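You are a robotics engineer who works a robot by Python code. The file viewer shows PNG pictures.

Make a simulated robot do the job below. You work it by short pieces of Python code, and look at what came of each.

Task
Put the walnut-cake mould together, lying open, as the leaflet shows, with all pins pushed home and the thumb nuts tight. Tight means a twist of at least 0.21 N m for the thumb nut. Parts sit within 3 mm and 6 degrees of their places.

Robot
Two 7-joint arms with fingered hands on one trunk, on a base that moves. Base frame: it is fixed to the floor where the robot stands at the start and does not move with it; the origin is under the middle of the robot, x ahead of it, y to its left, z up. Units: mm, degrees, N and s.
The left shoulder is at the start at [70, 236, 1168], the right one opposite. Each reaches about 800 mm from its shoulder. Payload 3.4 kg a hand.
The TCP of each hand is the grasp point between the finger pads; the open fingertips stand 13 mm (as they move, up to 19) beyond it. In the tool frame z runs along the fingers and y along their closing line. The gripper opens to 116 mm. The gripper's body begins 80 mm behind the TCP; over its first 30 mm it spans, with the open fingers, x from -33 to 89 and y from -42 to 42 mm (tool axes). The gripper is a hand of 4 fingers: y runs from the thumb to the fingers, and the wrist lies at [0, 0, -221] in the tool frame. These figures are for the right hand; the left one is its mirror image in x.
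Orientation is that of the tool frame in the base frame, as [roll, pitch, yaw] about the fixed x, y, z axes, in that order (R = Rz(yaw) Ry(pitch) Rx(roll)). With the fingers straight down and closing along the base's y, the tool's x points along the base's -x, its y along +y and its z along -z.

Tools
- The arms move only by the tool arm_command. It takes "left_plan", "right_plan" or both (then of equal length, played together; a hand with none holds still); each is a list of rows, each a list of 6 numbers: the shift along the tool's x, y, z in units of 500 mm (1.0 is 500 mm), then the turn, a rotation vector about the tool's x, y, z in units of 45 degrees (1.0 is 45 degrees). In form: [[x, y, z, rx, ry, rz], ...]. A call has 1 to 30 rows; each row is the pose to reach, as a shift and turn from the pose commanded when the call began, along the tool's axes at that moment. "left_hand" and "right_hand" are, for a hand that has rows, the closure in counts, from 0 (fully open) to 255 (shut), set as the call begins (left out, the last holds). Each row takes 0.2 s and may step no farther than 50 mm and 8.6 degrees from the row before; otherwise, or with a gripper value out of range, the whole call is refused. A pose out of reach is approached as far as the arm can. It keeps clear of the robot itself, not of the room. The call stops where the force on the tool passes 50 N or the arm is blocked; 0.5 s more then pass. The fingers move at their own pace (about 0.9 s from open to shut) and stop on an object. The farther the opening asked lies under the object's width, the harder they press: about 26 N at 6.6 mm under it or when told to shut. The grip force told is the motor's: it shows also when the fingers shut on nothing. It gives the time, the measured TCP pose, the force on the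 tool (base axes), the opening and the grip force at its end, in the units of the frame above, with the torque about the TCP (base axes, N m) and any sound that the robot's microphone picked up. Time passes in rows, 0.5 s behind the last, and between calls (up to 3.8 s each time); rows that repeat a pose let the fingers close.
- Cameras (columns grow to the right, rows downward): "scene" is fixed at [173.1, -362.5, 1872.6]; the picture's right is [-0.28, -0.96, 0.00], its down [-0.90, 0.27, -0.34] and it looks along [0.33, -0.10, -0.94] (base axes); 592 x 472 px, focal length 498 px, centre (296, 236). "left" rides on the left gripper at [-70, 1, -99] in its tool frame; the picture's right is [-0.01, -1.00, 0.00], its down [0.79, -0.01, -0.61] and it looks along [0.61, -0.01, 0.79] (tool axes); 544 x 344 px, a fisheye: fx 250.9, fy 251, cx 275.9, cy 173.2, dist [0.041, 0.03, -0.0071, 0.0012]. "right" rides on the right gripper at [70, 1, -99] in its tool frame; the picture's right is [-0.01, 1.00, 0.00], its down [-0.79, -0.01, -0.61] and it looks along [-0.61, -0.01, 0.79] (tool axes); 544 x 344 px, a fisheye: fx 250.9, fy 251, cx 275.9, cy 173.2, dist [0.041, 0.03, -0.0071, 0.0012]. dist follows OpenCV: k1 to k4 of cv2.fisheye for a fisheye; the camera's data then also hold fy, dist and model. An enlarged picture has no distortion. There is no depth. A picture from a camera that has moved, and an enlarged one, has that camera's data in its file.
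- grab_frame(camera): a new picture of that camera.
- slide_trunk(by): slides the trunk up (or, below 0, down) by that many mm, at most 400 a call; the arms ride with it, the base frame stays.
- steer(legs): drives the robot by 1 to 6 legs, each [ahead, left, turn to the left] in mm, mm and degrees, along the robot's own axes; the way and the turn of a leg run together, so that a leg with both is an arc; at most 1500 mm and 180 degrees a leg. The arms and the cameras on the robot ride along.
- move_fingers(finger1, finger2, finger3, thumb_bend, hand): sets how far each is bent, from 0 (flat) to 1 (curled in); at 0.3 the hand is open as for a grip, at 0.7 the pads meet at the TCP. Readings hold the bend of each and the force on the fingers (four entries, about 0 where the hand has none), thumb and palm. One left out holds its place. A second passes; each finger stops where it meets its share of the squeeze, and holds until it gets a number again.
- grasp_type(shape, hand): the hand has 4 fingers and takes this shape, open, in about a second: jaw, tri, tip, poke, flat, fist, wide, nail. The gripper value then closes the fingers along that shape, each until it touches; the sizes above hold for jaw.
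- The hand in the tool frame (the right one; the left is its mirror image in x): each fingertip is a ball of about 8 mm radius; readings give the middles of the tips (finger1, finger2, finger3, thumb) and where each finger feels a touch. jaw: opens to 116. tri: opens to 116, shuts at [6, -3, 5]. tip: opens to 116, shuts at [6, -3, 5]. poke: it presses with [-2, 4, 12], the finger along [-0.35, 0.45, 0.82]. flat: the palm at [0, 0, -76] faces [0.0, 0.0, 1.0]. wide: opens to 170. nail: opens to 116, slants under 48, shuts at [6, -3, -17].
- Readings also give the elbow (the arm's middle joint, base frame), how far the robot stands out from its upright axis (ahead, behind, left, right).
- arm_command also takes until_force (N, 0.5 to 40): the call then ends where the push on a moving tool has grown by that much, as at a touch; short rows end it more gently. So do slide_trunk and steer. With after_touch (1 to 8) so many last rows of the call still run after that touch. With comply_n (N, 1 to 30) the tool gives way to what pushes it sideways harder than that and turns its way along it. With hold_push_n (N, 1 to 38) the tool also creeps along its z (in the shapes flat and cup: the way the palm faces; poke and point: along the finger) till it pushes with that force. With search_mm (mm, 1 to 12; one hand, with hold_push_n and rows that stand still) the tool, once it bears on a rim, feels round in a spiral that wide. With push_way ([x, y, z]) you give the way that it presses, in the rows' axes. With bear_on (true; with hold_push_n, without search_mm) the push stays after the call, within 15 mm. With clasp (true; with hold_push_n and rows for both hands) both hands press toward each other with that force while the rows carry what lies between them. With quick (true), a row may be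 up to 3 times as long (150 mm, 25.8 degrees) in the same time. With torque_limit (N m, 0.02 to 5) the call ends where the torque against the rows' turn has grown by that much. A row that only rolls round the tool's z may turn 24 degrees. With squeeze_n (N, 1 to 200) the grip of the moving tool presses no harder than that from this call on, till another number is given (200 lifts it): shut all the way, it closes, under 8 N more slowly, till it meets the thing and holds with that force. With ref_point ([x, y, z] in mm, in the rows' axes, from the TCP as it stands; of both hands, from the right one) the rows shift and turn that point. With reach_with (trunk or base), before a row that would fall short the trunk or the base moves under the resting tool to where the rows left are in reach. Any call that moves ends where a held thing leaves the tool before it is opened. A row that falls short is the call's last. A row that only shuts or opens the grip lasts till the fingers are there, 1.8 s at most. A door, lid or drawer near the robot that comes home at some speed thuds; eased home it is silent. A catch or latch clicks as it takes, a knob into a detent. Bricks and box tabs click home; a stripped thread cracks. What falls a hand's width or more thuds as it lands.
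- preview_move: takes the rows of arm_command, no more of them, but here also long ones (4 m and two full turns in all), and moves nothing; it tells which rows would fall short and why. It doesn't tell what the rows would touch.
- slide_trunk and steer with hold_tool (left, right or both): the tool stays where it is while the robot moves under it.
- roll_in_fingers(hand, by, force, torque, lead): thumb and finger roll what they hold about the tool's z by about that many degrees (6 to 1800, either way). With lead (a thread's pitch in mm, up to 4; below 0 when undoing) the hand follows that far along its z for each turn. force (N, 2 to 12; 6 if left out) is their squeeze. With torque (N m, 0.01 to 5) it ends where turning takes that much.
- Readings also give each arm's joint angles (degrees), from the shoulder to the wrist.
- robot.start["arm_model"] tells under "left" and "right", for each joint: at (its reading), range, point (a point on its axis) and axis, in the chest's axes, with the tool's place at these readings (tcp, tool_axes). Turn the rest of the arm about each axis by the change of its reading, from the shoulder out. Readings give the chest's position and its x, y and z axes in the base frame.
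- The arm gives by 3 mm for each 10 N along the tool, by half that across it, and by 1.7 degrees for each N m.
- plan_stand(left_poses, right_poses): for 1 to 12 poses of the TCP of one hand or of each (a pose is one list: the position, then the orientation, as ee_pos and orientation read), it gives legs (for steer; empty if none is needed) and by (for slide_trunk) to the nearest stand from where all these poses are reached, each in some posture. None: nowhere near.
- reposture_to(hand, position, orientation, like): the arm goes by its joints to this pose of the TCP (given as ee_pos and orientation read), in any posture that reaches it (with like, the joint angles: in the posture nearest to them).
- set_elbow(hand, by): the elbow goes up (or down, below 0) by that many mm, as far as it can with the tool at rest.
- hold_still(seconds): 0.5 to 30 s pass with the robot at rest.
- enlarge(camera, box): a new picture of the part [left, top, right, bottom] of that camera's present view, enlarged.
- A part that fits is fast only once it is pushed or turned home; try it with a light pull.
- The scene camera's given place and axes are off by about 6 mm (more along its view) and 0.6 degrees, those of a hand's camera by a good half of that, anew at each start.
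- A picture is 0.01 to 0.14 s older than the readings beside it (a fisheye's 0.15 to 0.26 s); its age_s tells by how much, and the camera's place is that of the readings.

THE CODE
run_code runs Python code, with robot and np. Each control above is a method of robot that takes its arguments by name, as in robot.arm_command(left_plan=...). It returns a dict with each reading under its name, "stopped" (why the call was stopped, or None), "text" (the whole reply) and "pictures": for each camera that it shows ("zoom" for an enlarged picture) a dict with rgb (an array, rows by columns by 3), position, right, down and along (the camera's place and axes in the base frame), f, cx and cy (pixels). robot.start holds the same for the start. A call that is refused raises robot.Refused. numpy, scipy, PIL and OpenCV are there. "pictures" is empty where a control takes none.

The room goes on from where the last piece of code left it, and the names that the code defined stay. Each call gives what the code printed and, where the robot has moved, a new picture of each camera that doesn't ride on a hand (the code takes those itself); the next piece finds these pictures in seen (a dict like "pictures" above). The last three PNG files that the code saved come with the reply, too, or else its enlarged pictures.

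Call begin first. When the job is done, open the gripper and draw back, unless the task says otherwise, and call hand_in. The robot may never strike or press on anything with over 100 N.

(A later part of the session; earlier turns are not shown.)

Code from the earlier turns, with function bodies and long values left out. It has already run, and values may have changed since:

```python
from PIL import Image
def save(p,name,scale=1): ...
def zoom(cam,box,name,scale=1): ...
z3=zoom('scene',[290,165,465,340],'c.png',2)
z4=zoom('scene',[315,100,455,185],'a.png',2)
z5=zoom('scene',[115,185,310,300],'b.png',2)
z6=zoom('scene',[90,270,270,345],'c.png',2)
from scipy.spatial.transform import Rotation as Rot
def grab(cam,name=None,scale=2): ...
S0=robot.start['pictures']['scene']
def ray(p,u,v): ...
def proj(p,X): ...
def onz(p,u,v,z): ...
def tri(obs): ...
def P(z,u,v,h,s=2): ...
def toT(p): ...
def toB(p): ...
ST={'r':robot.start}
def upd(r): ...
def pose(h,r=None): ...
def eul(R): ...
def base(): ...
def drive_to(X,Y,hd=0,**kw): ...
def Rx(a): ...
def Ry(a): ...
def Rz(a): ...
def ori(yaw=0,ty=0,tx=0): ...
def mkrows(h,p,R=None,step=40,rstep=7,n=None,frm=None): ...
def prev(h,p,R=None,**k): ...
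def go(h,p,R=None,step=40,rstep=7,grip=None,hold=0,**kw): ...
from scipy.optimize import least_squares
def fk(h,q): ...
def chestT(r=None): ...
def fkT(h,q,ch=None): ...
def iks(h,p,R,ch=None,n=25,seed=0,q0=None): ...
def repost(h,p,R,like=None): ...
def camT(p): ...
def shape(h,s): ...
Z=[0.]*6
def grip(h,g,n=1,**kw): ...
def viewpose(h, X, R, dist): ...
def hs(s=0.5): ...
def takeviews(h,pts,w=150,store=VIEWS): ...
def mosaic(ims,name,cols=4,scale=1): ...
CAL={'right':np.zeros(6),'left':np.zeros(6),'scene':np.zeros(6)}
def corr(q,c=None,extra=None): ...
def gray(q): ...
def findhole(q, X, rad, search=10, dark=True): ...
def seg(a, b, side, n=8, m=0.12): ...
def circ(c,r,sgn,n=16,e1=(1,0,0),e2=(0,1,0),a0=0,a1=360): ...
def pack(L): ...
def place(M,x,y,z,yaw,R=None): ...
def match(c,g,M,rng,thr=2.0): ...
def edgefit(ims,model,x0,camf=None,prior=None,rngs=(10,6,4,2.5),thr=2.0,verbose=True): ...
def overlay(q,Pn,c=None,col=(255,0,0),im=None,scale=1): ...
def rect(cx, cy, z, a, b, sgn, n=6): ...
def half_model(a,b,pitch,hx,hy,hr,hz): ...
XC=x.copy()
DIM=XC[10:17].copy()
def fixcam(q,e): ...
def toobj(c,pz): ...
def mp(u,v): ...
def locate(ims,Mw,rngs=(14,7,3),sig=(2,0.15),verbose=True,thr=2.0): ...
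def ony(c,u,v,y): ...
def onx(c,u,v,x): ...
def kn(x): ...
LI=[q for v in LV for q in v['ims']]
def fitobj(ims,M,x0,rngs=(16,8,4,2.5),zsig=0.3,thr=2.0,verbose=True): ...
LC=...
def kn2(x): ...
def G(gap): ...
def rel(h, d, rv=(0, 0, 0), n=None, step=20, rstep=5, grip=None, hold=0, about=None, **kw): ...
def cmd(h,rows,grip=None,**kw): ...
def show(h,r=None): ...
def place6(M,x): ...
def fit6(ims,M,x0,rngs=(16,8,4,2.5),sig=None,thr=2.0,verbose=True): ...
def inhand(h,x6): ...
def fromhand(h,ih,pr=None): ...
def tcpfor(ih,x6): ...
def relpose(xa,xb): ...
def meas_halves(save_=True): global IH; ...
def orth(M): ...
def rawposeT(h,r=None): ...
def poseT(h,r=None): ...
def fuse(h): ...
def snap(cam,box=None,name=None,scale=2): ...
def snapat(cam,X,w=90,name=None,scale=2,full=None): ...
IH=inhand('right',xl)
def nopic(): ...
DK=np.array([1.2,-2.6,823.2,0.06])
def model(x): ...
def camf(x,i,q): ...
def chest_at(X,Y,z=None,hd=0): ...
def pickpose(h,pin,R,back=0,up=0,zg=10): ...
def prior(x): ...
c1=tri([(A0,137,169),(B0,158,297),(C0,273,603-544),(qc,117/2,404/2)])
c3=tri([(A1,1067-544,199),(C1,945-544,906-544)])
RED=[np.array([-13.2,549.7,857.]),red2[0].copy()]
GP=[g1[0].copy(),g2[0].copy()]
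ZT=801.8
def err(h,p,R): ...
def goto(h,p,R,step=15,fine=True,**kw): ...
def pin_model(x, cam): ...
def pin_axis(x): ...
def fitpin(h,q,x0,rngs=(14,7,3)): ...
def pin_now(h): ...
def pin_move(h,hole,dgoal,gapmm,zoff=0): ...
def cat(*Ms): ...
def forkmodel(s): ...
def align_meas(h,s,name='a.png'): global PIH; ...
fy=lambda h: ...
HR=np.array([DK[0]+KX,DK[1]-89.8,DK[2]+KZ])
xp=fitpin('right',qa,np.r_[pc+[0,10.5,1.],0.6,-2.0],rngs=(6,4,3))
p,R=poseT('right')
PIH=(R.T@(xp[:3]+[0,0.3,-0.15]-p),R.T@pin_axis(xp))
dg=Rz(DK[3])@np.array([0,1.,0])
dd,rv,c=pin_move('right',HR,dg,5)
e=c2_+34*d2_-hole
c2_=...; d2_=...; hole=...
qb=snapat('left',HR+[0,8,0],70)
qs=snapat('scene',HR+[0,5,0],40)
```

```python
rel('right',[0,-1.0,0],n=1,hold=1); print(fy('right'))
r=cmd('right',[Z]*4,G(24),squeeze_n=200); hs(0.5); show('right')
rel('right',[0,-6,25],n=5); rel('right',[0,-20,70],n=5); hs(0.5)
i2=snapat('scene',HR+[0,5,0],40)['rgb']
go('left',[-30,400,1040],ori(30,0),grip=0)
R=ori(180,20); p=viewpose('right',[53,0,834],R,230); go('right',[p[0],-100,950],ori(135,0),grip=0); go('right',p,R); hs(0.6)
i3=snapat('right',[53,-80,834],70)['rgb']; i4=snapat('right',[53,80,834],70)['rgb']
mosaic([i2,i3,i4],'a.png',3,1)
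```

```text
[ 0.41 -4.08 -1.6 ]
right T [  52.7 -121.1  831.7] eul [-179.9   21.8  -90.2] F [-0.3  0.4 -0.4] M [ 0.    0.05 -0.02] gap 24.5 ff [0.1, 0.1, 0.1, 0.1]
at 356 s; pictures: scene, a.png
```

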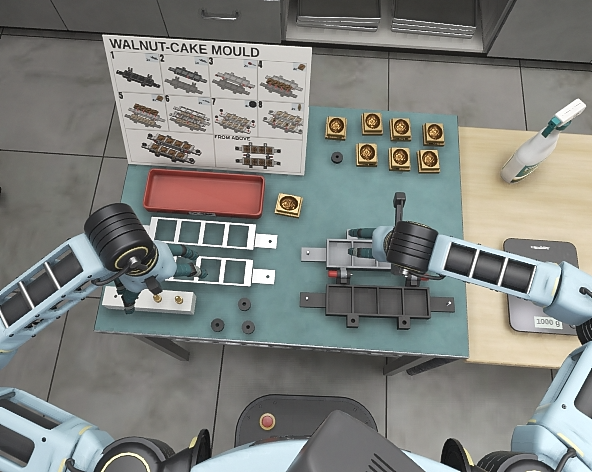

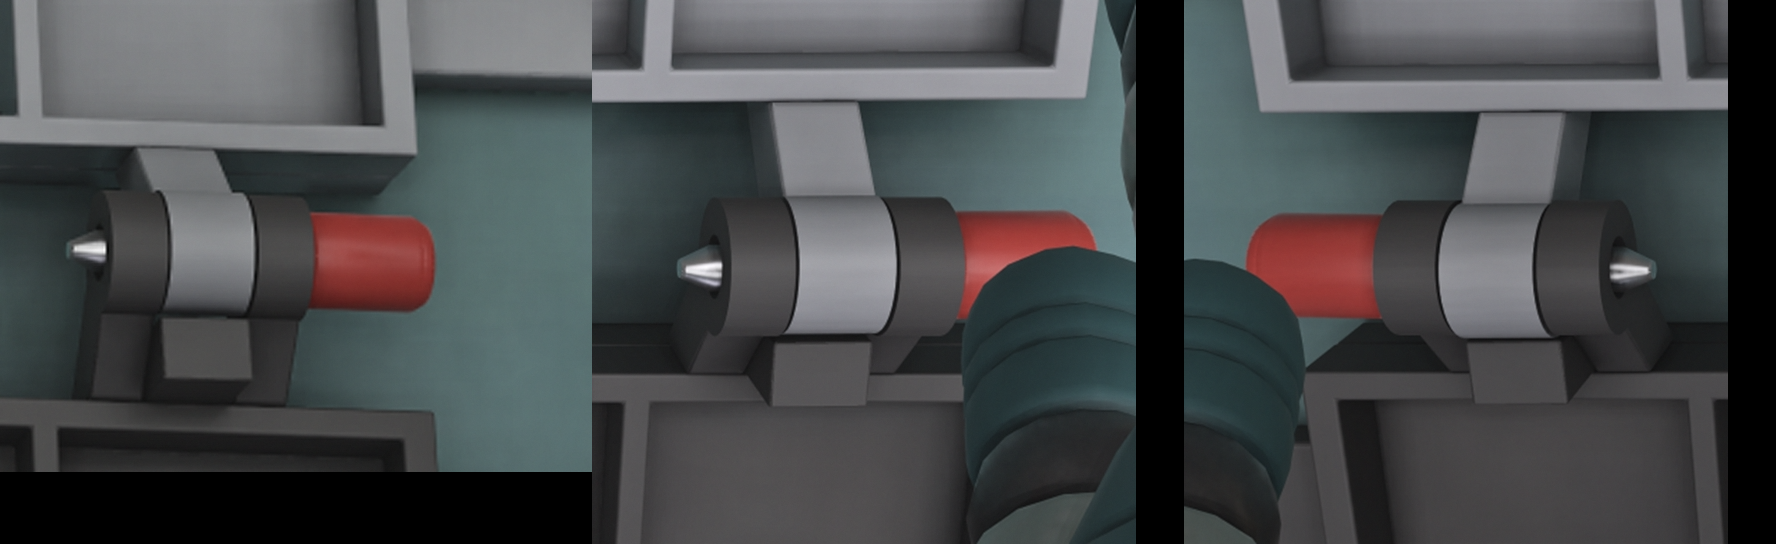

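```python
go('right',[0,-100,1000],ori(135,0))
R=ori(100,25)
go('left',[-150,620,1030],ori(70,0))
p=np.array([-200,700,800.])
print(prev('left',[-200,700,1000],R).split('\n')[0])
for x in iks('left',p,R,n=8)[:3]: print(round(x[0]),x[1].round(),x[2].round())
R=ori(125,35);p=np.array([-230,640,760.])
for x in iks('left',p,R,n=8)[:3]: print(round(x[0]),x[1].round(),x[2].round())
print(ST['r']['left_joint angles'])
```

```text
every row is in reach
21 [  93.   41.  126.   80.   72.   77. -104.] [-130.  561. 1180.]
20 [-45.  47.  51.  80. -97.  95. -31.] [-428.  579. 1053.]
43 [ 15. 104. -98.  89.  17.  46. -70.] [-336.  636. 1225.]
21 [-45.  26.  56.  89. -96.  91. -17.] [-478.  503. 1008.]
9 [  90.   52.  138.   89.   80.   76. -100.] [-166.  590. 1166.]
[87.0, 124.5, -76.0, 125.6, -81.5, 98.3, -17.8]
at 360 s; pictures: scene
```

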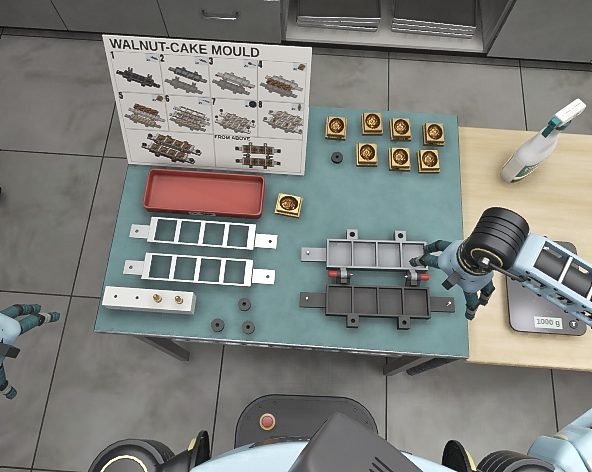

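```python
R=ori(100,10)
go('left',[-80,760,1000],R)
t=prev('left',[-80,760,780],R).split('\n')[0]; print(t)
if 'every row' in t: go('left',[-80,760,780],R,until_force=8,step=25)
hs(0.6); fa=snap('left',None,'a.png',2); show('left')
```

```text
every row is in reach
left T [-80.7 759.5 781.3] eul [180.  -10.2 -80.1] F [-0.4  0.1  0.9] M [0.02 0.03 0.05] gap 116.3 ff [0.1, 0.0, 0.0, 0.0]
at 372 s; pictures: scene, a.png
```

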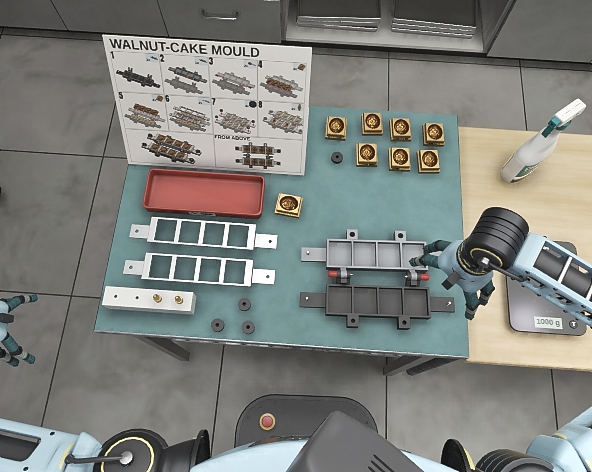

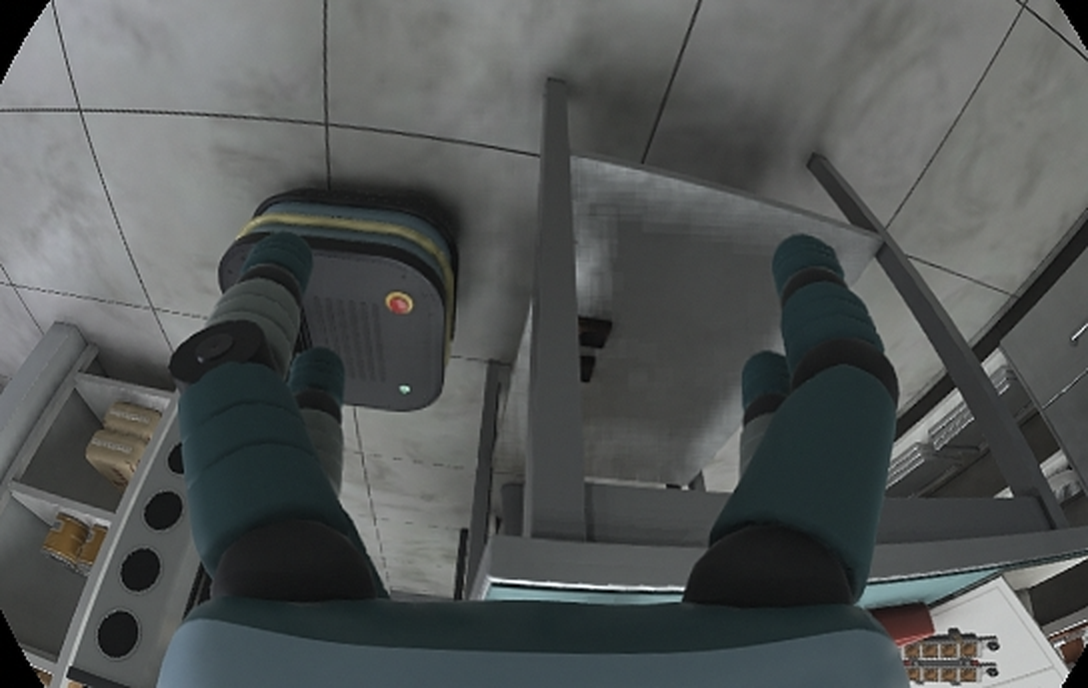

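```python
c=corr(fa)
lf=onz(c,556/2,79/2,0); lb=onz(c,815/2,157/2,0); print('legs',lf,lb,onz(c,498/2,364/2,0))
for zz in (200,250,300,350,400): print(zz,onz(c,880/2,238/2,zz),onz(c,572/2,153/2,zz),onz(c,497/2,440/2,zz),onz(c,528/2,315/2,zz))
print('base front',onz(c,447/2,330/2,248),onz(c,456/2,290/2,120),onz(c,456/2,290/2,30),base())
q=snap('left',[200,60,340,260],'a.png',1.6)
```

```text
legs [-43.21 588.5    0.  ] [482.36 563.04   0.  ] [ -58.89 -166.19    0.  ]
200 [556.09 525.4  200.  ] [-12.14 544.23 200.  ] [ -41.32 -223.46  200.  ] [-26.27 214.76 200.  ]
250 [507.64 549.53 250.  ] [-18.23 566.95 250.  ] [ -45.22 -143.49  250.  ] [-31.3  262.05 250.  ]
300 [459.19 573.66 300.  ] [-24.31 589.68 300.  ] [-49.13 -63.53 300.  ] [-36.33 309.35 300.  ]
350 [410.74 597.79 350.  ] [-30.39 612.4  350.  ] [-53.04  16.44 350.  ] [-41.36 356.64 350.  ]
400 [362.29 621.92 400.  ] [-36.47 635.13 400.  ] [-56.94  96.4  400.  ] [-46.39 403.93 400.  ]
base front [-168.52  198.04  248.  ] [-169.51  181.51  120.  ] [-178.6   101.47   30.  ] (array([-392.23,  127.3 ]), -0.10000000000000142)
at 372 s; pictures: a.png
```

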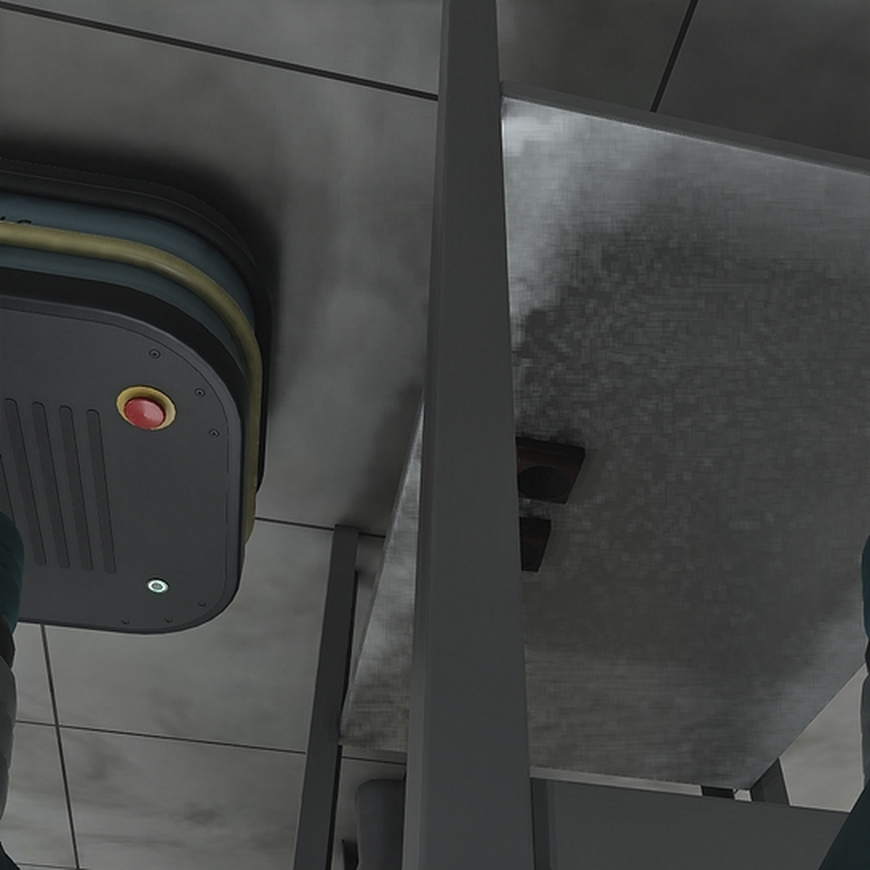

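```python
go('left',[60,760,760],ori(90,5),until_force=8,step=25); hs(0.6)
X=onz(c,595/2,335/2,280); print(X)
q=snapat('left',X+[30,-40,0],60); f=snap('left')
im=np.clip(q['rgb'].astype(float)*2.2,0,255).astype(np.uint8)
q2=snapat('left',X+[100,0,0],200); im2=np.clip(q2['rgb'].astype(float)*2,0,255).astype(np.uint8)
mosaic([im,im2],'a.png',2,1.3)
```

```text
TXT: left hand out of reach, approached as far as the arm can: row 5 (row 5: the arm is stretched; short by 12.0 mm and 1.0 degrees)
[ 83.68 265.17 280.  ]
at 377 s; pictures: scene, a.png
```

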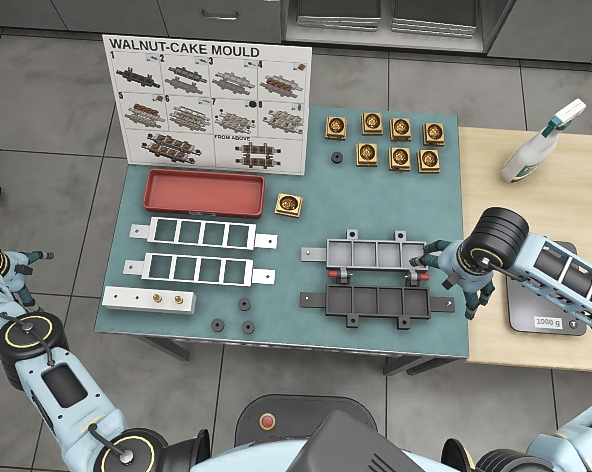

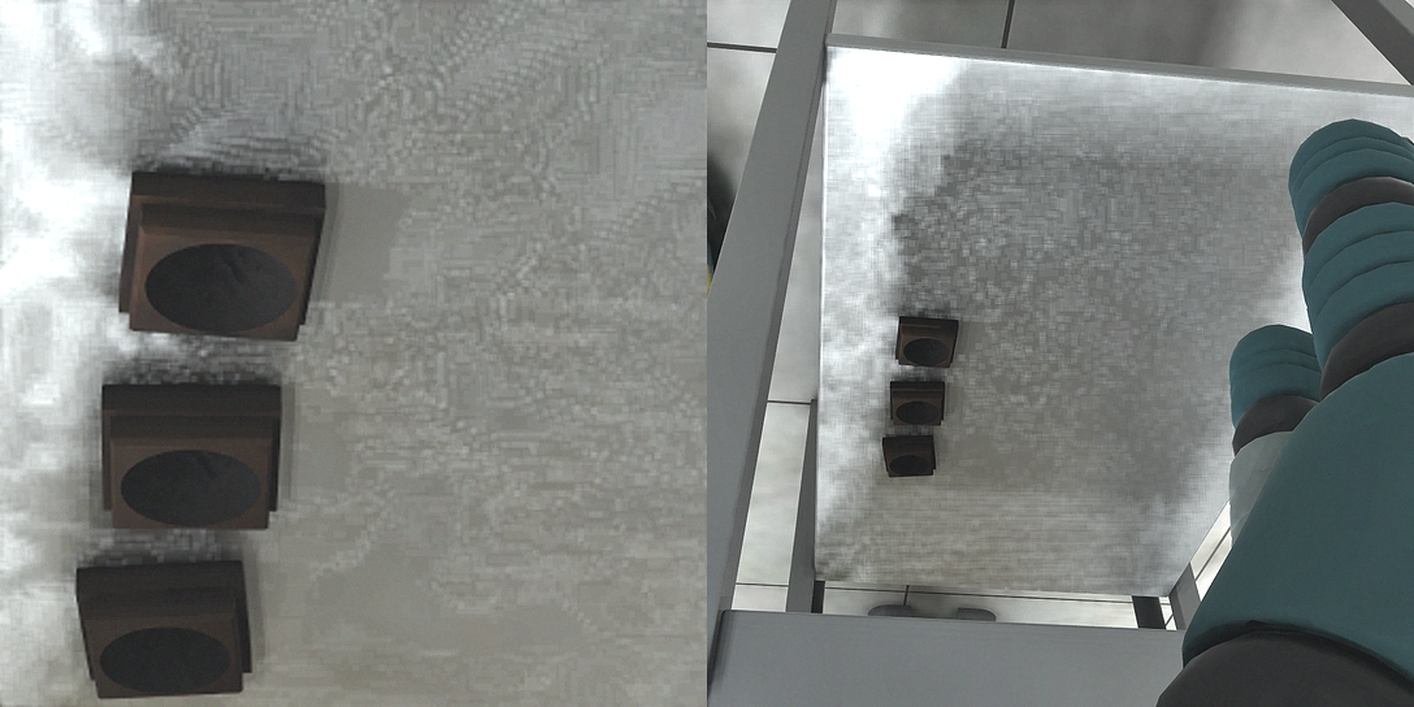

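```python
print('shelf unit',onz(c,65/2,325/2,0),onz(c,0,385/2,0))
go('left',[-80,760,800],ori(90,5)); go('left',[-100,740,1020],ori(70,0)); go('left',[-130,560,1060],ori(20,0)); print(ST['r']['left_joint angles'],toT(ST['r']['left_elbow']))
go('right',[-60,-330,1000],ori(135,0)); hs(0.6)
sm=snap('scene',[295,215,465,335]); sp=snap('scene',[95,270,205,330]); 
S_=camT(S0); S_['cam']='scene'
z6T=camT(z6); z6T['cam']='scene'
# point pairs for a first correction
pairs=[(z6T,GP[0],427/2,395/2),(z6T,GP[1],571/2,407/2),(z6T,RED[1],295/2,395/2),(z6T,c1[0],105/2,333/2),(z6T,c3[0],678/2,373/2)]
z3T=camT(z3); z3T['cam']='scene'
D0=XC[6:10]
pairs+=[(z3T,D0[:3]+[DIM[3],54.16,0.3],460/2,840/2),(z3T,D0[:3]+[DIM[3],-54.16,0.3],737/2,850/2)]
L0=np.array([241.6,-13.05,823.2])
pairs+=[(z3T,L0+Rz(-2)@[45.14,54.16,0.3],487/2,74/2),(z3T,L0+Rz(-2)@[45.14,-54.16,0.3],737/2,91/2)]
o=least_squares(lambda x:np.concatenate([proj(corr(q,x),X)[0]-[u,v] for q,X,u,v in pairs]+[x[:3]/10,x[3:]/1]),np.zeros(6)); print(o.x,o.fun)
CAL['scene']=o.x.copy()
si=snap('scene',[315,100,455,185]); sj=snap('scene',[265,180,315,230])
z4T=camT(z4); z4T['cam']='scene'; z5T=camT(z5); z5T['cam']='scene'
c4=corr(z4T)
for zz in (830,835): print([onz(c4,u/2,v/2,zz) for u,v in [(414,363),(565,364),(556,222),(411,221)]])
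print([onz(c4,u/2,v/2,ZT) for u,v in [(400,414),(571,413)]])
nopic()
```

```text
shelf unit [-1521.18  -264.33     0.  ] [-2300.52  -771.31     0.  ]
[83.6, 117.2, -63.8, 131.4, -74.3, 103.3, -53.2] [-419.1   619.27 1206.6 ]
[ 0.9  -3.74 -8.79 -0.08 -0.22  0.2 ] [-0.11  0.54  0.5  -0.56 -0.9   0.95  0.01 -0.1   1.24 -1.2  -0.92  0.2   0.28  0.27 -0.59  0.18  0.34 -0.2   0.09 -0.37 -0.88 -0.08 -0.22  0.2 ]
[array([417.55,  24.61, 830.  ]), array([418.82, -18.27, 830.  ]), array([466.15, -16.8 , 830.  ]), array([464.93,  24.94, 830.  ])]
[array([414.36,  25.29, 835.  ]), array([415.62, -17.38, 835.  ]), array([462.72, -15.92, 835.  ]), array([461.51,  25.62, 835.  ])]
[array([418.26,  25.01, 801.8 ]), array([420.45, -24.64, 801.8 ])]
at 386 s; pictures: scene, n.png
```

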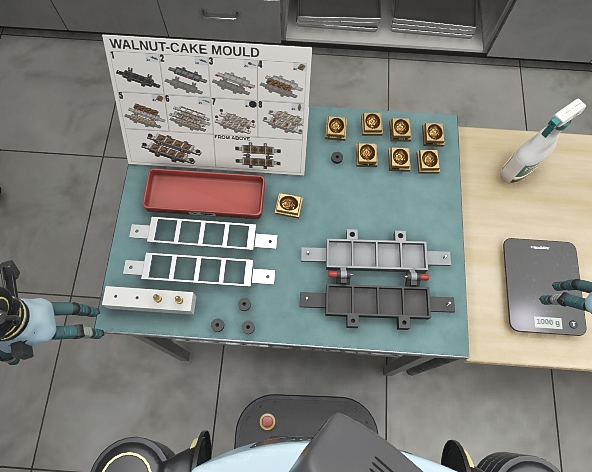

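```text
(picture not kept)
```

```python
r=drive_to(-310,130)
I8=onz(corr(z5T),1056/2,232/2,824.5); print(I8)
IV=[]
go('left',[120,330,1030],ori(20,0))
for yaw,ty,d in [(0,-10,200),(-60,0,190),(-100,0,190)]:
    R=ori(yaw,ty); p=viewpose('left',I8,R,d); p[2]=max(p[2],880)
    t=prev('left',p,R).split('\n')[0]; print(p,t)
    if 'every row' not in t: continue
    r=go('left',p,R); print(r['left_joint angles'])
    takeviews('left',[I8-[0,0,8]],125,IV)
mosaic([v['ims'][0]['rgb'] for v in IV],'a.png',3,1.1)
```

```text
base (array([-306.44,  128.23]), 0.09999999999999787) None
[220.82 197.   824.5 ]
[261.79 198.   891.63] every row is in reach
[76.4, 19.9, -82.5, 75.1, -111.0, 83.8, -35.2]
[244.55 157.7  880.  ] every row is in reach
[78.3, 9.0, -85.8, 60.6, -101.5, 86.1, -97.9]
[213.74 151.64 880.  ] every row is in reach
[78.9, 12.9, -88.2, 71.2, -100.4, 85.7, -131.8]
at 398 s; pictures: scene, a.png
```

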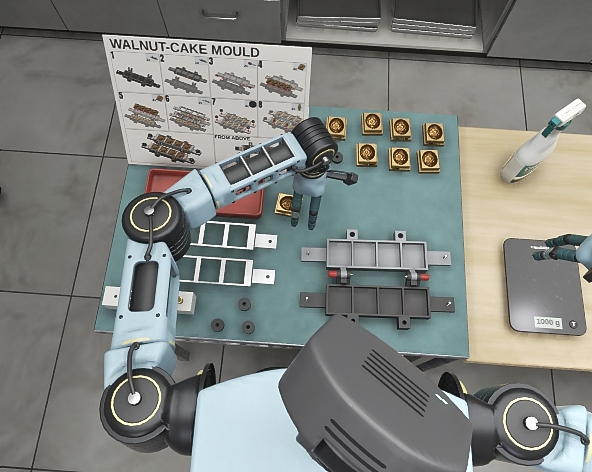

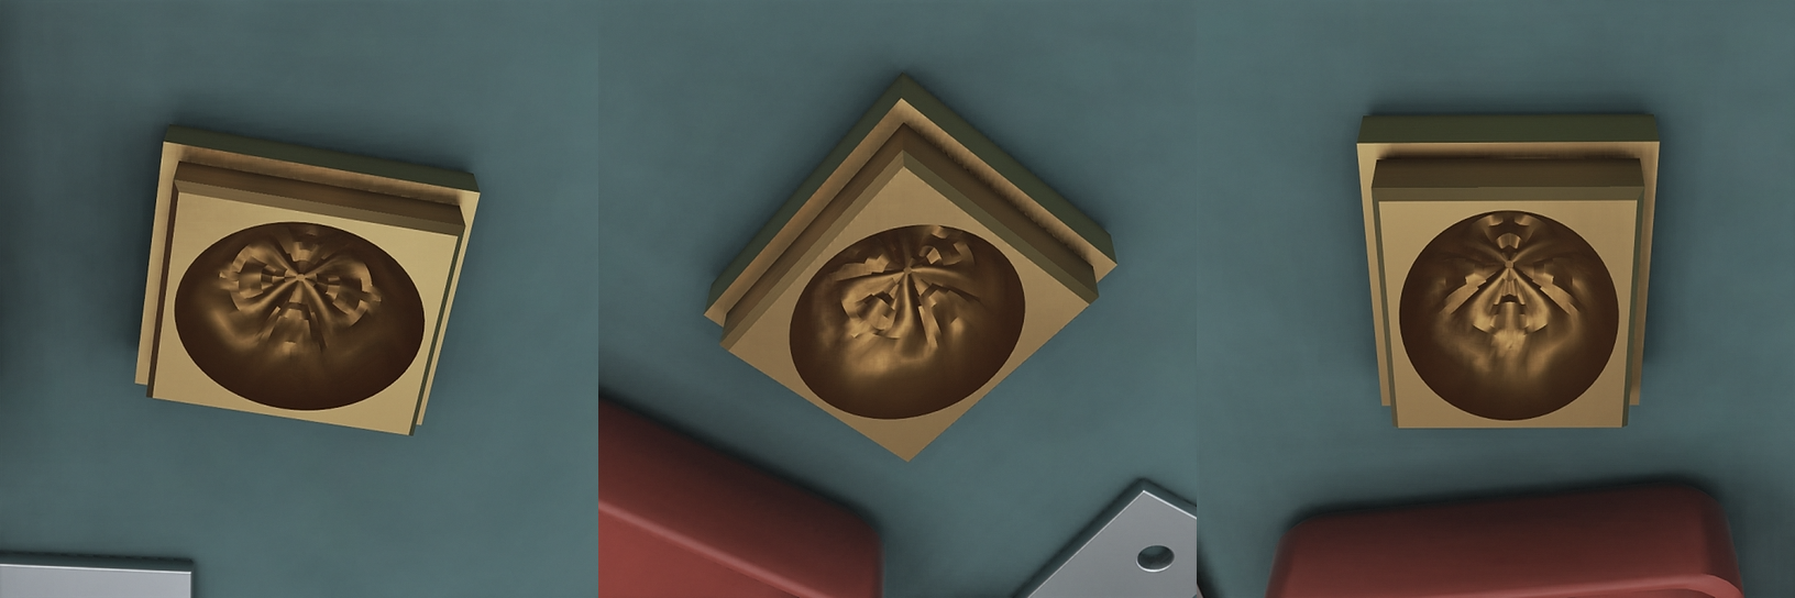

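```python
J=[corr(v['ims'][0]) for v in IV]
def jp(u,v): 
    i=int(u//598.4); return (J[i],(u%598.4)/1.1,v/1.1)
# corner at (+X,-Y) of the insert: view0 upper right, view1 top, view2 upper left
for n,pts in dict(top=[(457,236),(905,165),(1380,201)],cham=[(464,224),(904,151),(1372,187)],stepbase=[(460,205),(904,122),(1376,160)],flange=[(480,192),(902,98),(1357,143)],bottom=[(474,174),(902,72),(1362,115)],
    top2=[(409,435),(1090,305),(1635,200)],top3=[(180,193),(728,351),(1397,427)],top4=[(153,398),(908,462),(1622,427)],fl2=[(421,425),(1117,264),(1659,141)],fl3=[(163,141),(704,314),(1382,405)]).items():
    t=tri([jp(*p) for p in pts]); print(n,t[0],np.round(t[1],2))
print('tray',tri([jp(882,560),jp(1290,525)]))
nopic()
```

```text
top [235.34 170.17 822.48] [0.77 0.53 0.26]
cham [236.47 168.84 820.38] [0.99 0.87 0.16]
stepbase [236.68 168.56 811.66] [0.86 0.62 0.25]
flange [239.08 165.12 811.41] [0.89 0.65 0.25]
bottom [239.17 164.97 801.9 ] [0.71 0.58 0.2 ]
top2 [195.3  176.5  823.39] [0.63 0.69 0.12]
top3 [243.3  217.43 822.91] [0.57 0.63 0.22]
top4 [202.73 224.19 822.75] [0.59 0.58 0.15]
fl2 [190.15 173.06 811.63] [0.55 0.5  0.09]
fl3 [248.25 221.43 810.89] [0.71 0.6  0.12]
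tray (array([236.03, 167.28, 901.44]), [4.5157425898590455, 4.515742589859037])
at 398 s; pictures: n.png
```

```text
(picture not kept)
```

```python
def ell(a,b,z,n=28):
    out=[]
    for t in np.linspace(0,2*np.pi,n,endpoint=False):
        T=np.array([-a*np.sin(t),b*np.cos(t),0]); T/=np.linalg.norm(T); out.append((np.array([a*np.cos(t),b*np.sin(t),z]),T,np.array([T[1],-T[0],0])))
    return out
def ins_model(d):
    ea,eb,a1,b1,a2,b2,h=d
    return pack(ell(ea,eb,0)+rect(0,0,0,a1,b1,-1,6)+rect(0,0,-h,a2,b2,-1,6))
II=[v['ims'][0] for v in IV]
x0=np.r_[219.2,197.1,822.9,80.5,21.5,18,48,40.5,57,49.6,11.4,np.zeros(9)]
x=edgefit(II,lambda x:place(ins_model(x[4:11]),*x[:4]),x0,lambda x,i,q:corr(q,extra=np.r_[x[11+3*i:14+3*i],0,0,0]),lambda x:np.r_[x[11:]/0.4,(x[2]-822.9)/0.3],rngs=(7,4,2.5)); print(x)
IDIM=x[4:11].copy(); IMOD=ins_model(IDIM); P8=x[:4].copy()
mosaic([overlay(q,place(IMOD,*P8)[0],corr(q,extra=np.r_[x[11+3*i:14+3*i],0,0,0]),col=(0,255,0)) for i,q in enumerate(II)],'a.png',3,1.1)
cs=corr(si); INS={}
for n,(u,v) in zip('ABCDEFG',[(183,328),(489,291),(731,340),(1014,382),(443,556),(724,592),(970,611)]):
    p=onz(c4,u/2,v/2,822.9); best=None
    xx=fitobj([si],IMOD,[p[0],p[1],822.9,0],rngs=(6,3,2),zsig=0.01); INS[n]=xx; print(n,xx)
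xx=fitobj([sj],IMOD,P8,rngs=(10,5,2),zsig=0.01); print(xx,P8)
```

```text
n 214 med 0.04 inl 0.99
[218.97 197.64 822.94  80.71  22.32  18.76  48.17  41.05  56.93  49.8   11.38   0.97   0.76   0.02  -0.06   0.34   0.15  -0.11  -0.06  -0.76]
n 71 med 0.57 inl 0.99
A [431.31  89.96 822.9   -3.54]
n 72 med 0.59 inl 0.97
B [446.78   1.88 822.9    1.73]
n 72 med 0.5 inl 0.83
C [433.3  -67.62 822.9    1.81]
n 72 med 0.62 inl 0.74
D [ 422.29 -147.96  822.9     0.26]
n 76 med 0.64 inl 0.79
E [359.97  16.16 822.9    0.95]
n 76 med 0.62 inl 0.72
F [351.19 -62.24 822.9    0.  ]
n 76 med 0.69 inl 0.68
G [ 347.84 -131.28  822.9     2.68]
n 77 med 0.7 inl 0.56
[221.24 196.78 822.94  80.85] [218.97 197.64 822.94  80.71]
at 398 s; pictures: a.png
```

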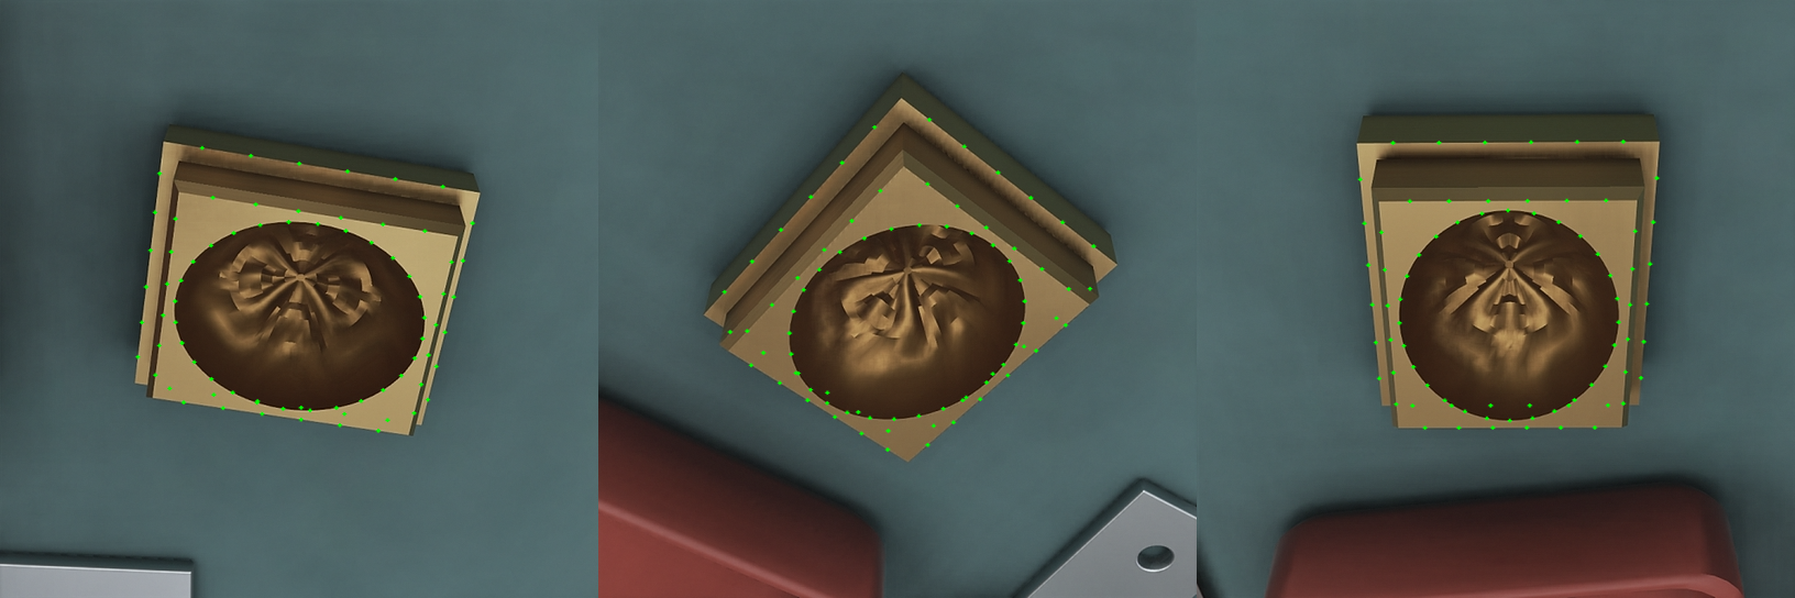

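```python
ZI=822.9
def yaw_of(R): 
    x=R[:,0]; return np.degrees(np.arctan2(-x[1],-x[0]))
def wrap(a,m=180): return (a+m/2)%m-m/2
def see_insert(h,P,w=150,rngs=(12,6,3)):
    q=snapat(h,np.array(P[:3])-[0,0,4],w)
    return fitobj([q],IMOD,[P[0],P[1],ZI,P[3]],rngs=rngs,zsig=0.4,verbose=False),q
def quality(q,M,rng=2.5):
    ok,pt,n=match(corr(q),gray(q),M,rng); d=np.abs(((proj(corr(q),M[0])-pt)*n).sum(1)); return int((ok&(d<0.7)).sum())
def pick_insert(h,P,yaw,width,clear=11,name='a.png'):
    global IH
    off=wrap(yaw-P[3],360)
    go(h,[P[0],P[1],ZI+45],ori(yaw),grip=G(width+clear),step=30); hs(0.6)
    P,q=see_insert(h,P,rngs=(20,8,3)); n=quality(q,place(IMOD,*P)); print('seen',P,n)
    assert n>35
    goto(h,[P[0],P[1],P[2]+14],ori(P[3]+off),step=10)
    P,q=see_insert(h,P,170); n=quality(q,place(IMOD,*P)); print('seen',P,n,err(h,[P[0],P[1],P[2]+14],ori(P[3]+off)))
    assert n>30
    r=goto(h,[P[0],P[1],P[2]+0.4],ori(P[3]+off),step=3,until_force=3); show(h)
    P,q=see_insert(h,P,190); d,rv=err(h,[P[0],P[1],P[2]+0.4],ori(P[3]+off)); print('seen',P,d,rv)
    if np.abs(d).max()>0.6: rel(h,d,n=1,until_force=3)
    r=cmd(h,[Z]*3,G(width-14),squeeze_n=13); hs(0.5); show(h); print(r[h+'_fingertips'])
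    rel(h,[0,0,10],n=4); rel(h,[0,0,35],n=3); hs(0.7); show(h)
    fuse(h); p,R=poseT(h)
    q=snapat(h,p-[0,0,4],190)
    x=fit6([q],IMOD,np.r_[p[0],p[1],p[2]-0.4,0,0,wrap(yaw_of(R)-off,360)],rngs=(16,8,3),sig=[2,2,1,2,2,3],verbose=False)
    IH=inhand(h,x); print('in hand',IH[0],'tilt',Rot.from_rotvec(x[3:],degrees=True).apply([0,0,1]).round(3),quality(q,place6(IMOD,x)))
    Image.fromarray(overlay(q,place6(IMOD,x)[0],col=(0,255,0))).save(name)
pick_insert('left',P8,P8[3]-180,43)
```

```text
seen [219.15 198.11 822.8   80.68] 69
seen [219.71 197.5  823.97  80.66] 60 (array([ 0.2 , -0.41,  0.35]), array([0.21, 0.03, 0.24]))
left T [219.5 198.3 823.9] eul [-180.    -0.4   80.4] F [ 0.1 -0.3  0. ] M [0.03 0.02 0.01] gap 53.8 ff [0.0, 0.1, 0.0, 0.1]
seen [219.62 197.86 823.86  80.64] [ 0.09 -0.43  0.35] [-0.42  0.04  0.27]
left T [219.  199.6 823.6] eul [180.   -0.4  80.4] F [-0.4  0.2  0.2] M [ 0.02  0.02 -0.02] gap 39.4 ff [11.6, 11.1, 11.5, 0.0]
[[-19.6, 27.9, 4.2], [19.4, 26.9, 5.0], [18.9, -27.2, 5.5], [-19.0, -25.9, 4.3]]
left T [219.7 198.3 867.6] eul [-179.9   -0.4   80.9] F [ 0.1 -0.2 -1.4] M [0.   0.   0.01] gap 39.4 ff [11.6, 11.3, 11.6, 0.0]
in hand [-0.42  0.07 -0.41] tilt [0.01 0.   1.  ] 43
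at 408 s; pictures: scene, a.png
```

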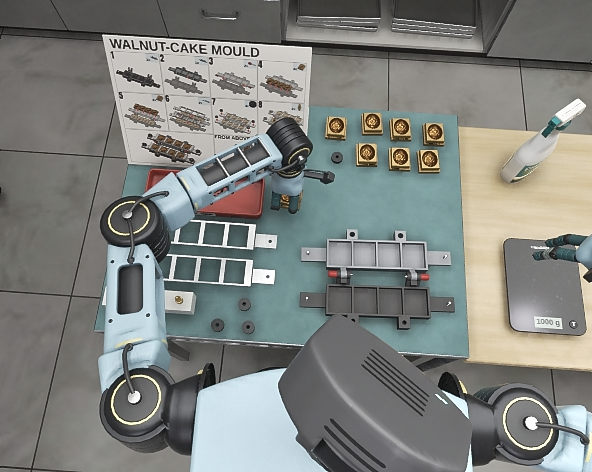

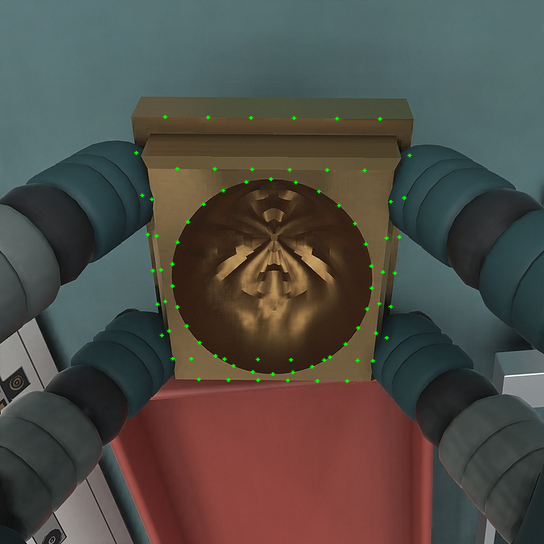

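```python
FILLED={'dark':set(),'light':set()}
LREL=np.array([104.4,0.3,0,0.15])
def halfM(which):
    L=[]
    for k in range(4):
        if k not in FILLED[which]: L+=rect(0,(k-1.5)*DIM[2],0,DIM[0],DIM[1],1,8)
    s=-1 if which=='dark' else 1
    for y in (-1,1): L+=circ([s*45.14,y*54.16,0.27],4.53 if which=='dark' else 5.8,1,12)
    for a,b in (([s*32.55,-111.15,0],[s*32.55,-68,0]),([s*32.55,-40,0],[s*32.55,40,0]),([s*32.55,68,0],[s*32.55,111.15,0]),([-s*32.55,-58,0],[-s*32.55,58,0])): L+=seg(a,b,None,8,0.05)
    for y in (-1,1): L+=seg([-32.55,y*111.15,0],[32.55,y*111.15,0],None,8)
    return pack(L)
xx=edgefit(LI,lambda x:pack(circ([x[0],-x[1],x[2]],x[3],1)+circ([x[0],x[1],x[2]],x[3],1)),[45.14,54.16,0.27,5.8],lambda x,i,q:LC[i],None,rngs=(5,3)); print(xx)
def mouldM(): return cat(halfM('dark'),place(halfM('light'),*LREL))
def see_mould(h,rngs=(10,5,2.5),boxes=None):
    ims=[snap(h,b) for b in (boxes or ([60,0,290,230],[255,0,485,230],[170,150,380,310]))]
    M=mouldM(); x=fit6(ims,M,[DK[0],DK[1],DK[2],0,0,DK[3]],rngs=rngs,sig=[2,2,1,.1,.1,.3],verbose=False)
    return x,ims,sum(quality(q,place6(M,x)) for q in ims)
def pocket(xd,which,k):
    R=Rot.from_rotvec(xd[3:],degrees=True).as_matrix(); c=np.array([0,(k-1.5)*DIM[2],0])
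    if which=='light': c=Rz(LREL[3])@c+LREL[:3]; return xd[:3]+R@c,R@Rz(LREL[3])
    return xd[:3]+R@c,R
def meas_ins(h,which,k,name=None):
    global IH
    fuse(h); p,R=poseT(h); q=snapat(h,p-[0,0,4],190)
    x0=fromhand(h,IH); xi=fit6([q],IMOD,x0,rngs=(6,3),sig=[.5,.5,.3,.3,.3,1],verbose=False)
    xd,ims,n=see_mould(h); c,Rp=pocket(xd,which,k); Ri=Rot.from_rotvec(xi[3:],degrees=True).as_matrix()
    if (Ri.T@Rp)[0,0]<0: Ri=Ri@Rz(180)
    bot=xi[:3]+Ri@[0,0,-21]; e=bot-c; rv=Rot.from_matrix(Rp@Ri.T).as_rotvec(degrees=True)
    print('  bottom-rim',e,'turn',rv,'q',quality(q,place6(IMOD,xi)),n,'mould',xd[[0,1,2,5]])
    if name: mosaic([overlay(i,np.r_[place6(mouldM(),xd)[0],place6(IMOD,xi)[0]],col=(0,255,0)) for i in ims],name,3,1)
    return e,rv,bot
def over_pocket(h,which,k,yaw,hz):
    c,Rp=pocket(np.r_[DK[:3],0,0,DK[3]],which,k); best=None
    for f in (0,180):
        p,R=tcpfor(IH,np.r_[c+[0,0,21+hz],Rot.from_matrix(Rp@Rz(f)).as_rotvec(degrees=True)])
        if abs(wrap(yaw_of(R)-yaw,360))<45: return p,R
p,R=over_pocket('left','dark',3,0,35)
go('left',[200,180,885],poseT('left')[1]); r=go('left',p,R,step=30); print(r['left_joint angles'])
p,R=over_pocket('left','dark',3,0,4)
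goto('left',p,R,step=6,until_force=3)
e,rv,bot=meas_ins('left','dark',3,'a.png')
```

```text
n 67 med 0.08 inl 1.0
[45.21 54.2   0.17  6.3 ]
[66.9, 9.9, -86.6, 109.1, -111.2, 96.8, 7.3]
  bottom-rim [0.79 0.01 4.18] turn [-0.15  0.04  0.34] q 50 142 mould [  1.87  -2.03 824.01   0.12]
at 415 s; pictures: scene, a.png
```

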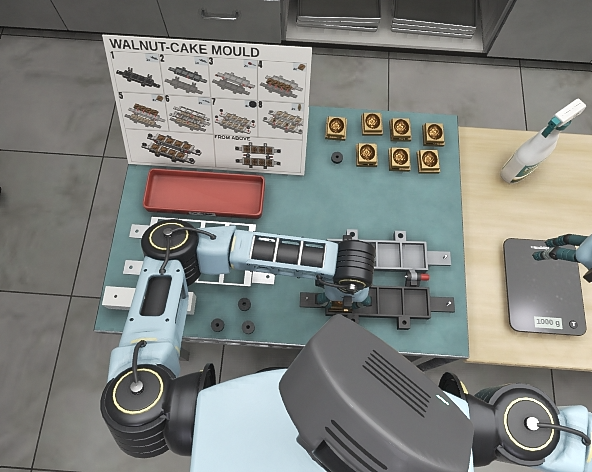

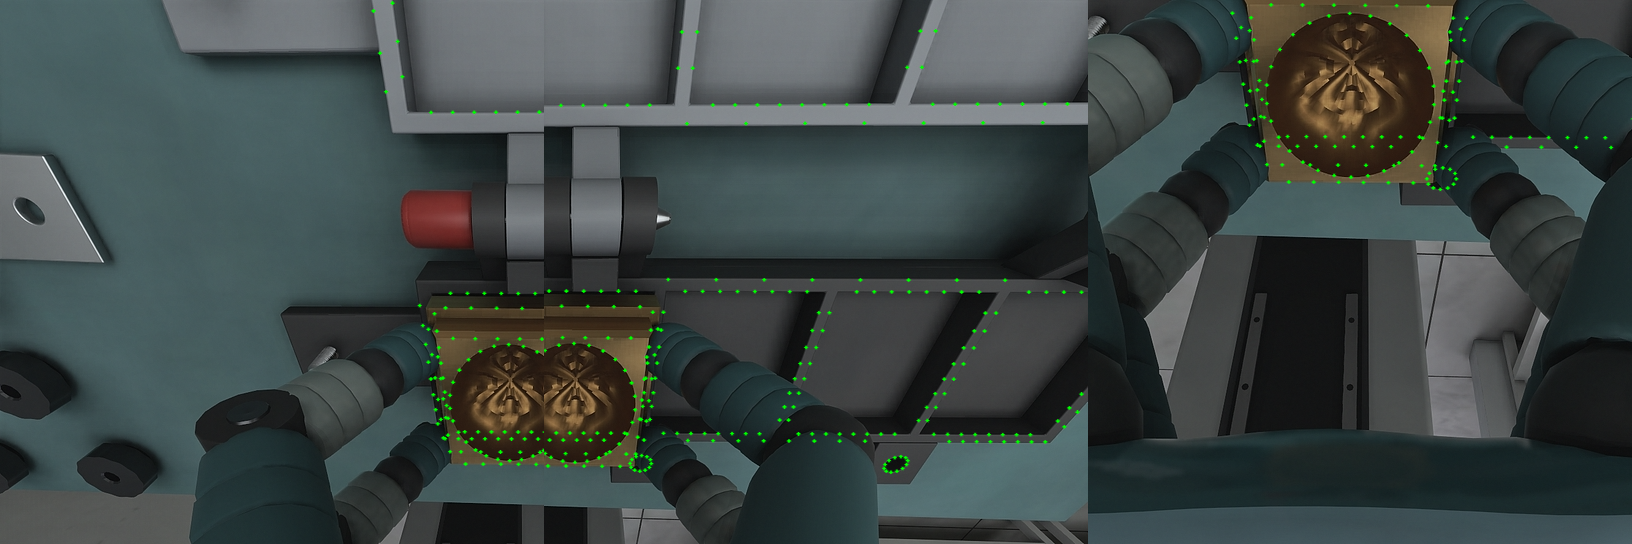

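```python
def halfM(which):
    L=[]
    for k in range(4):
        if k not in FILLED[which]: L+=rect(0,(k-1.5)*DIM[2],0,DIM[0],DIM[1],1,8)
    s=-1 if which=='dark' else 1
    for y in (-1,1): L+=circ([s*45.17,y*54.18,0.25],4.53 if which=='dark' else 6.3,1,12)
    for a,b in (([s*32.55,-111.15,0],[s*32.55,-68,0]),([s*32.55,-40,0],[s*32.55,40,0]),([s*32.55,68,0],[s*32.55,111.15,0]),([-s*32.55,-58,0],[-s*32.55,58,0])): L+=seg(a,b,None,8,0.05)
    for y in (-1,1): L+=seg([-32.55,y*111.15,0],[32.55,y*111.15,0],None,8)
    return pack(L)
def see_mould(h,rngs=(10,5,2.5),boxes=None):
    ims=[snap(h,b) for b in (boxes or ([60,0,290,230],[255,0,485,230]))]
    M=mouldM(); x=fit6(ims,M,[DK[0],DK[1],DK[2],0,0,DK[3]],rngs=rngs,sig=[2,2,1,.1,.1,.3],verbose=False)
    return x,ims,sum(quality(q,place6(M,x)) for q in ims)
def servo_ins(h,which,k,first=None,tol=0.25):
    e,rv,bot=first or meas_ins(h,which,k)
    for it in range(5):
        if np.abs(e[:2]).max()<tol and abs(rv[2])<0.4 and e[2]<2.2: break
        dz=-min(max(e[2]-1.2,0),1.6)
        rel(h,[-e[0],-e[1],dz],rv*[0.8,0.8,0.8],about=bot,n=2); hs(0.6)
        e,rv,bot=meas_ins(h,which,k)
    return e,rv,bot
e,rv,bot=servo_ins('left','dark',3,(e,rv,bot))
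r=rel('left',[0,0,-e[2]-11.5],n=13,until_force=3); hs(0.6); show('left')
e,rv,bot=meas_ins('left','dark',3,'a.png')
```

```text
bottom-rim [-0.52  0.13  2.64] turn [-0.26 -0.04 -0.15] q 52 124 mould [  2.48  -3.42 823.33   0.11]
  bottom-rim [-0.71 -0.03  1.19] turn [ 0.23 -0.08 -0.14] q 51 129 mould [  2.11  -3.28 823.27   0.14]
  bottom-rim [0.19 0.04 1.38] turn [ 0.27 -0.08 -0.13] q 51 128 mould [  2.75  -2.73 822.93   0.18]
TXT: stopped in row 12 (left hand): the force on the tool changed by as much as was asked; the commanded pose now lies on the row's line, as far along as the tool got
left T [  0.5  78.  835.4] eul [-179.7   -0.6 -179.8] F [-2.2 -0.5 -1.8] M [-0.02  0.03  0.04] gap 38.7 ff [10.9, 11.4, 12.4, 0.1]
  bottom-rim [-0.26 -0.26 -8.22] turn [ 0.13 -0.31  0.01] q 58 116 mould [  2.86  -3.3  823.3    0.1 ]
at 422 s; pictures: scene, a.png
```

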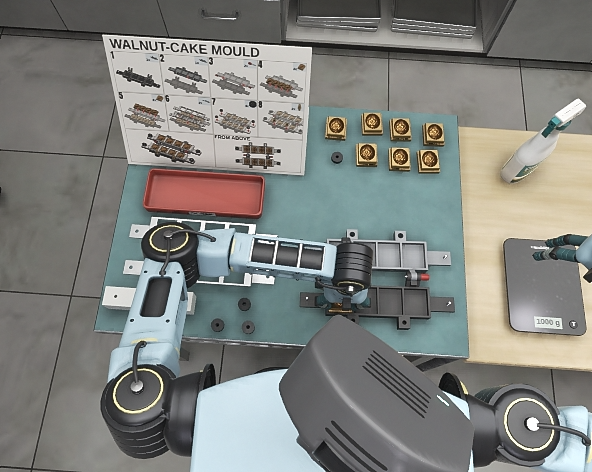

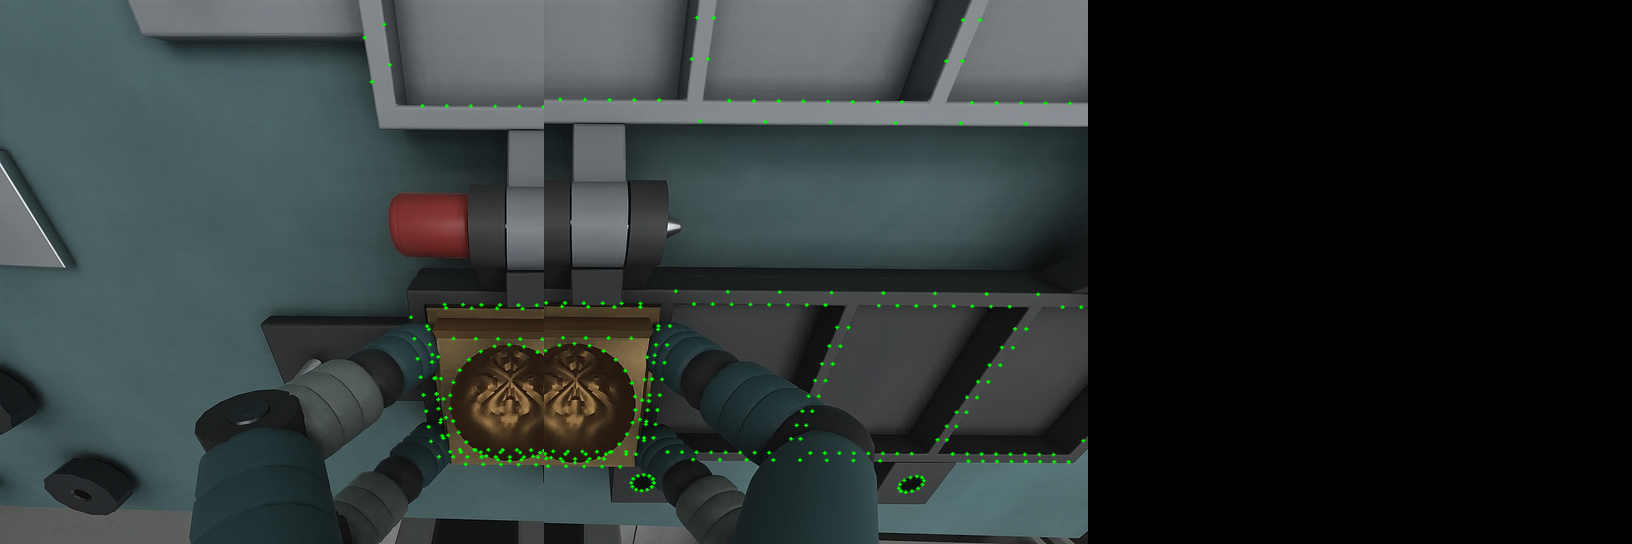

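```python
def check_ins(h,which,k,name=None):
    fuse(h); xd,ims,n=see_mould(h); c,Rp=pocket(xd,which,k)
    q=snapat(h,c+[0,0,8],150); x0=np.r_[c+[0,0,11.5],Rot.from_matrix(Rp).as_rotvec(degrees=True)]
    xi=fit6([q],IMOD,x0,rngs=(8,4,2.5),sig=[.5,.5,2,2,2,1],verbose=False)
    print('  seat: top-rim',xi[:3]-c,'rot',xi[3:]-x0[3:],quality(q,place6(IMOD,xi)),'mould',xd[[0,1,2,5]],n)
    if name: Image.fromarray(q['rgb']).save(name)
    return xi[:3]-c,xd
def release_ins(h,width,which,k,name='a.png'):
    cmd(h,[Z]*3,G(width+7),squeeze_n=200)
    rel(h,[0,0,12],n=3); rel(h,[0,0,25],n=2); hs(0.6)
    FILLED[which].add(k)
    return check_ins(h,which,k,name)
release_ins('left',43,'dark',3)
```

```text
seat: top-rim [-0.35 -0.09 10.01] rot [ 0.14  0.06 -0.03] 69 mould [  1.85  -2.31 823.41   0.11] 158
at 426 s; pictures: scene, a.png
```

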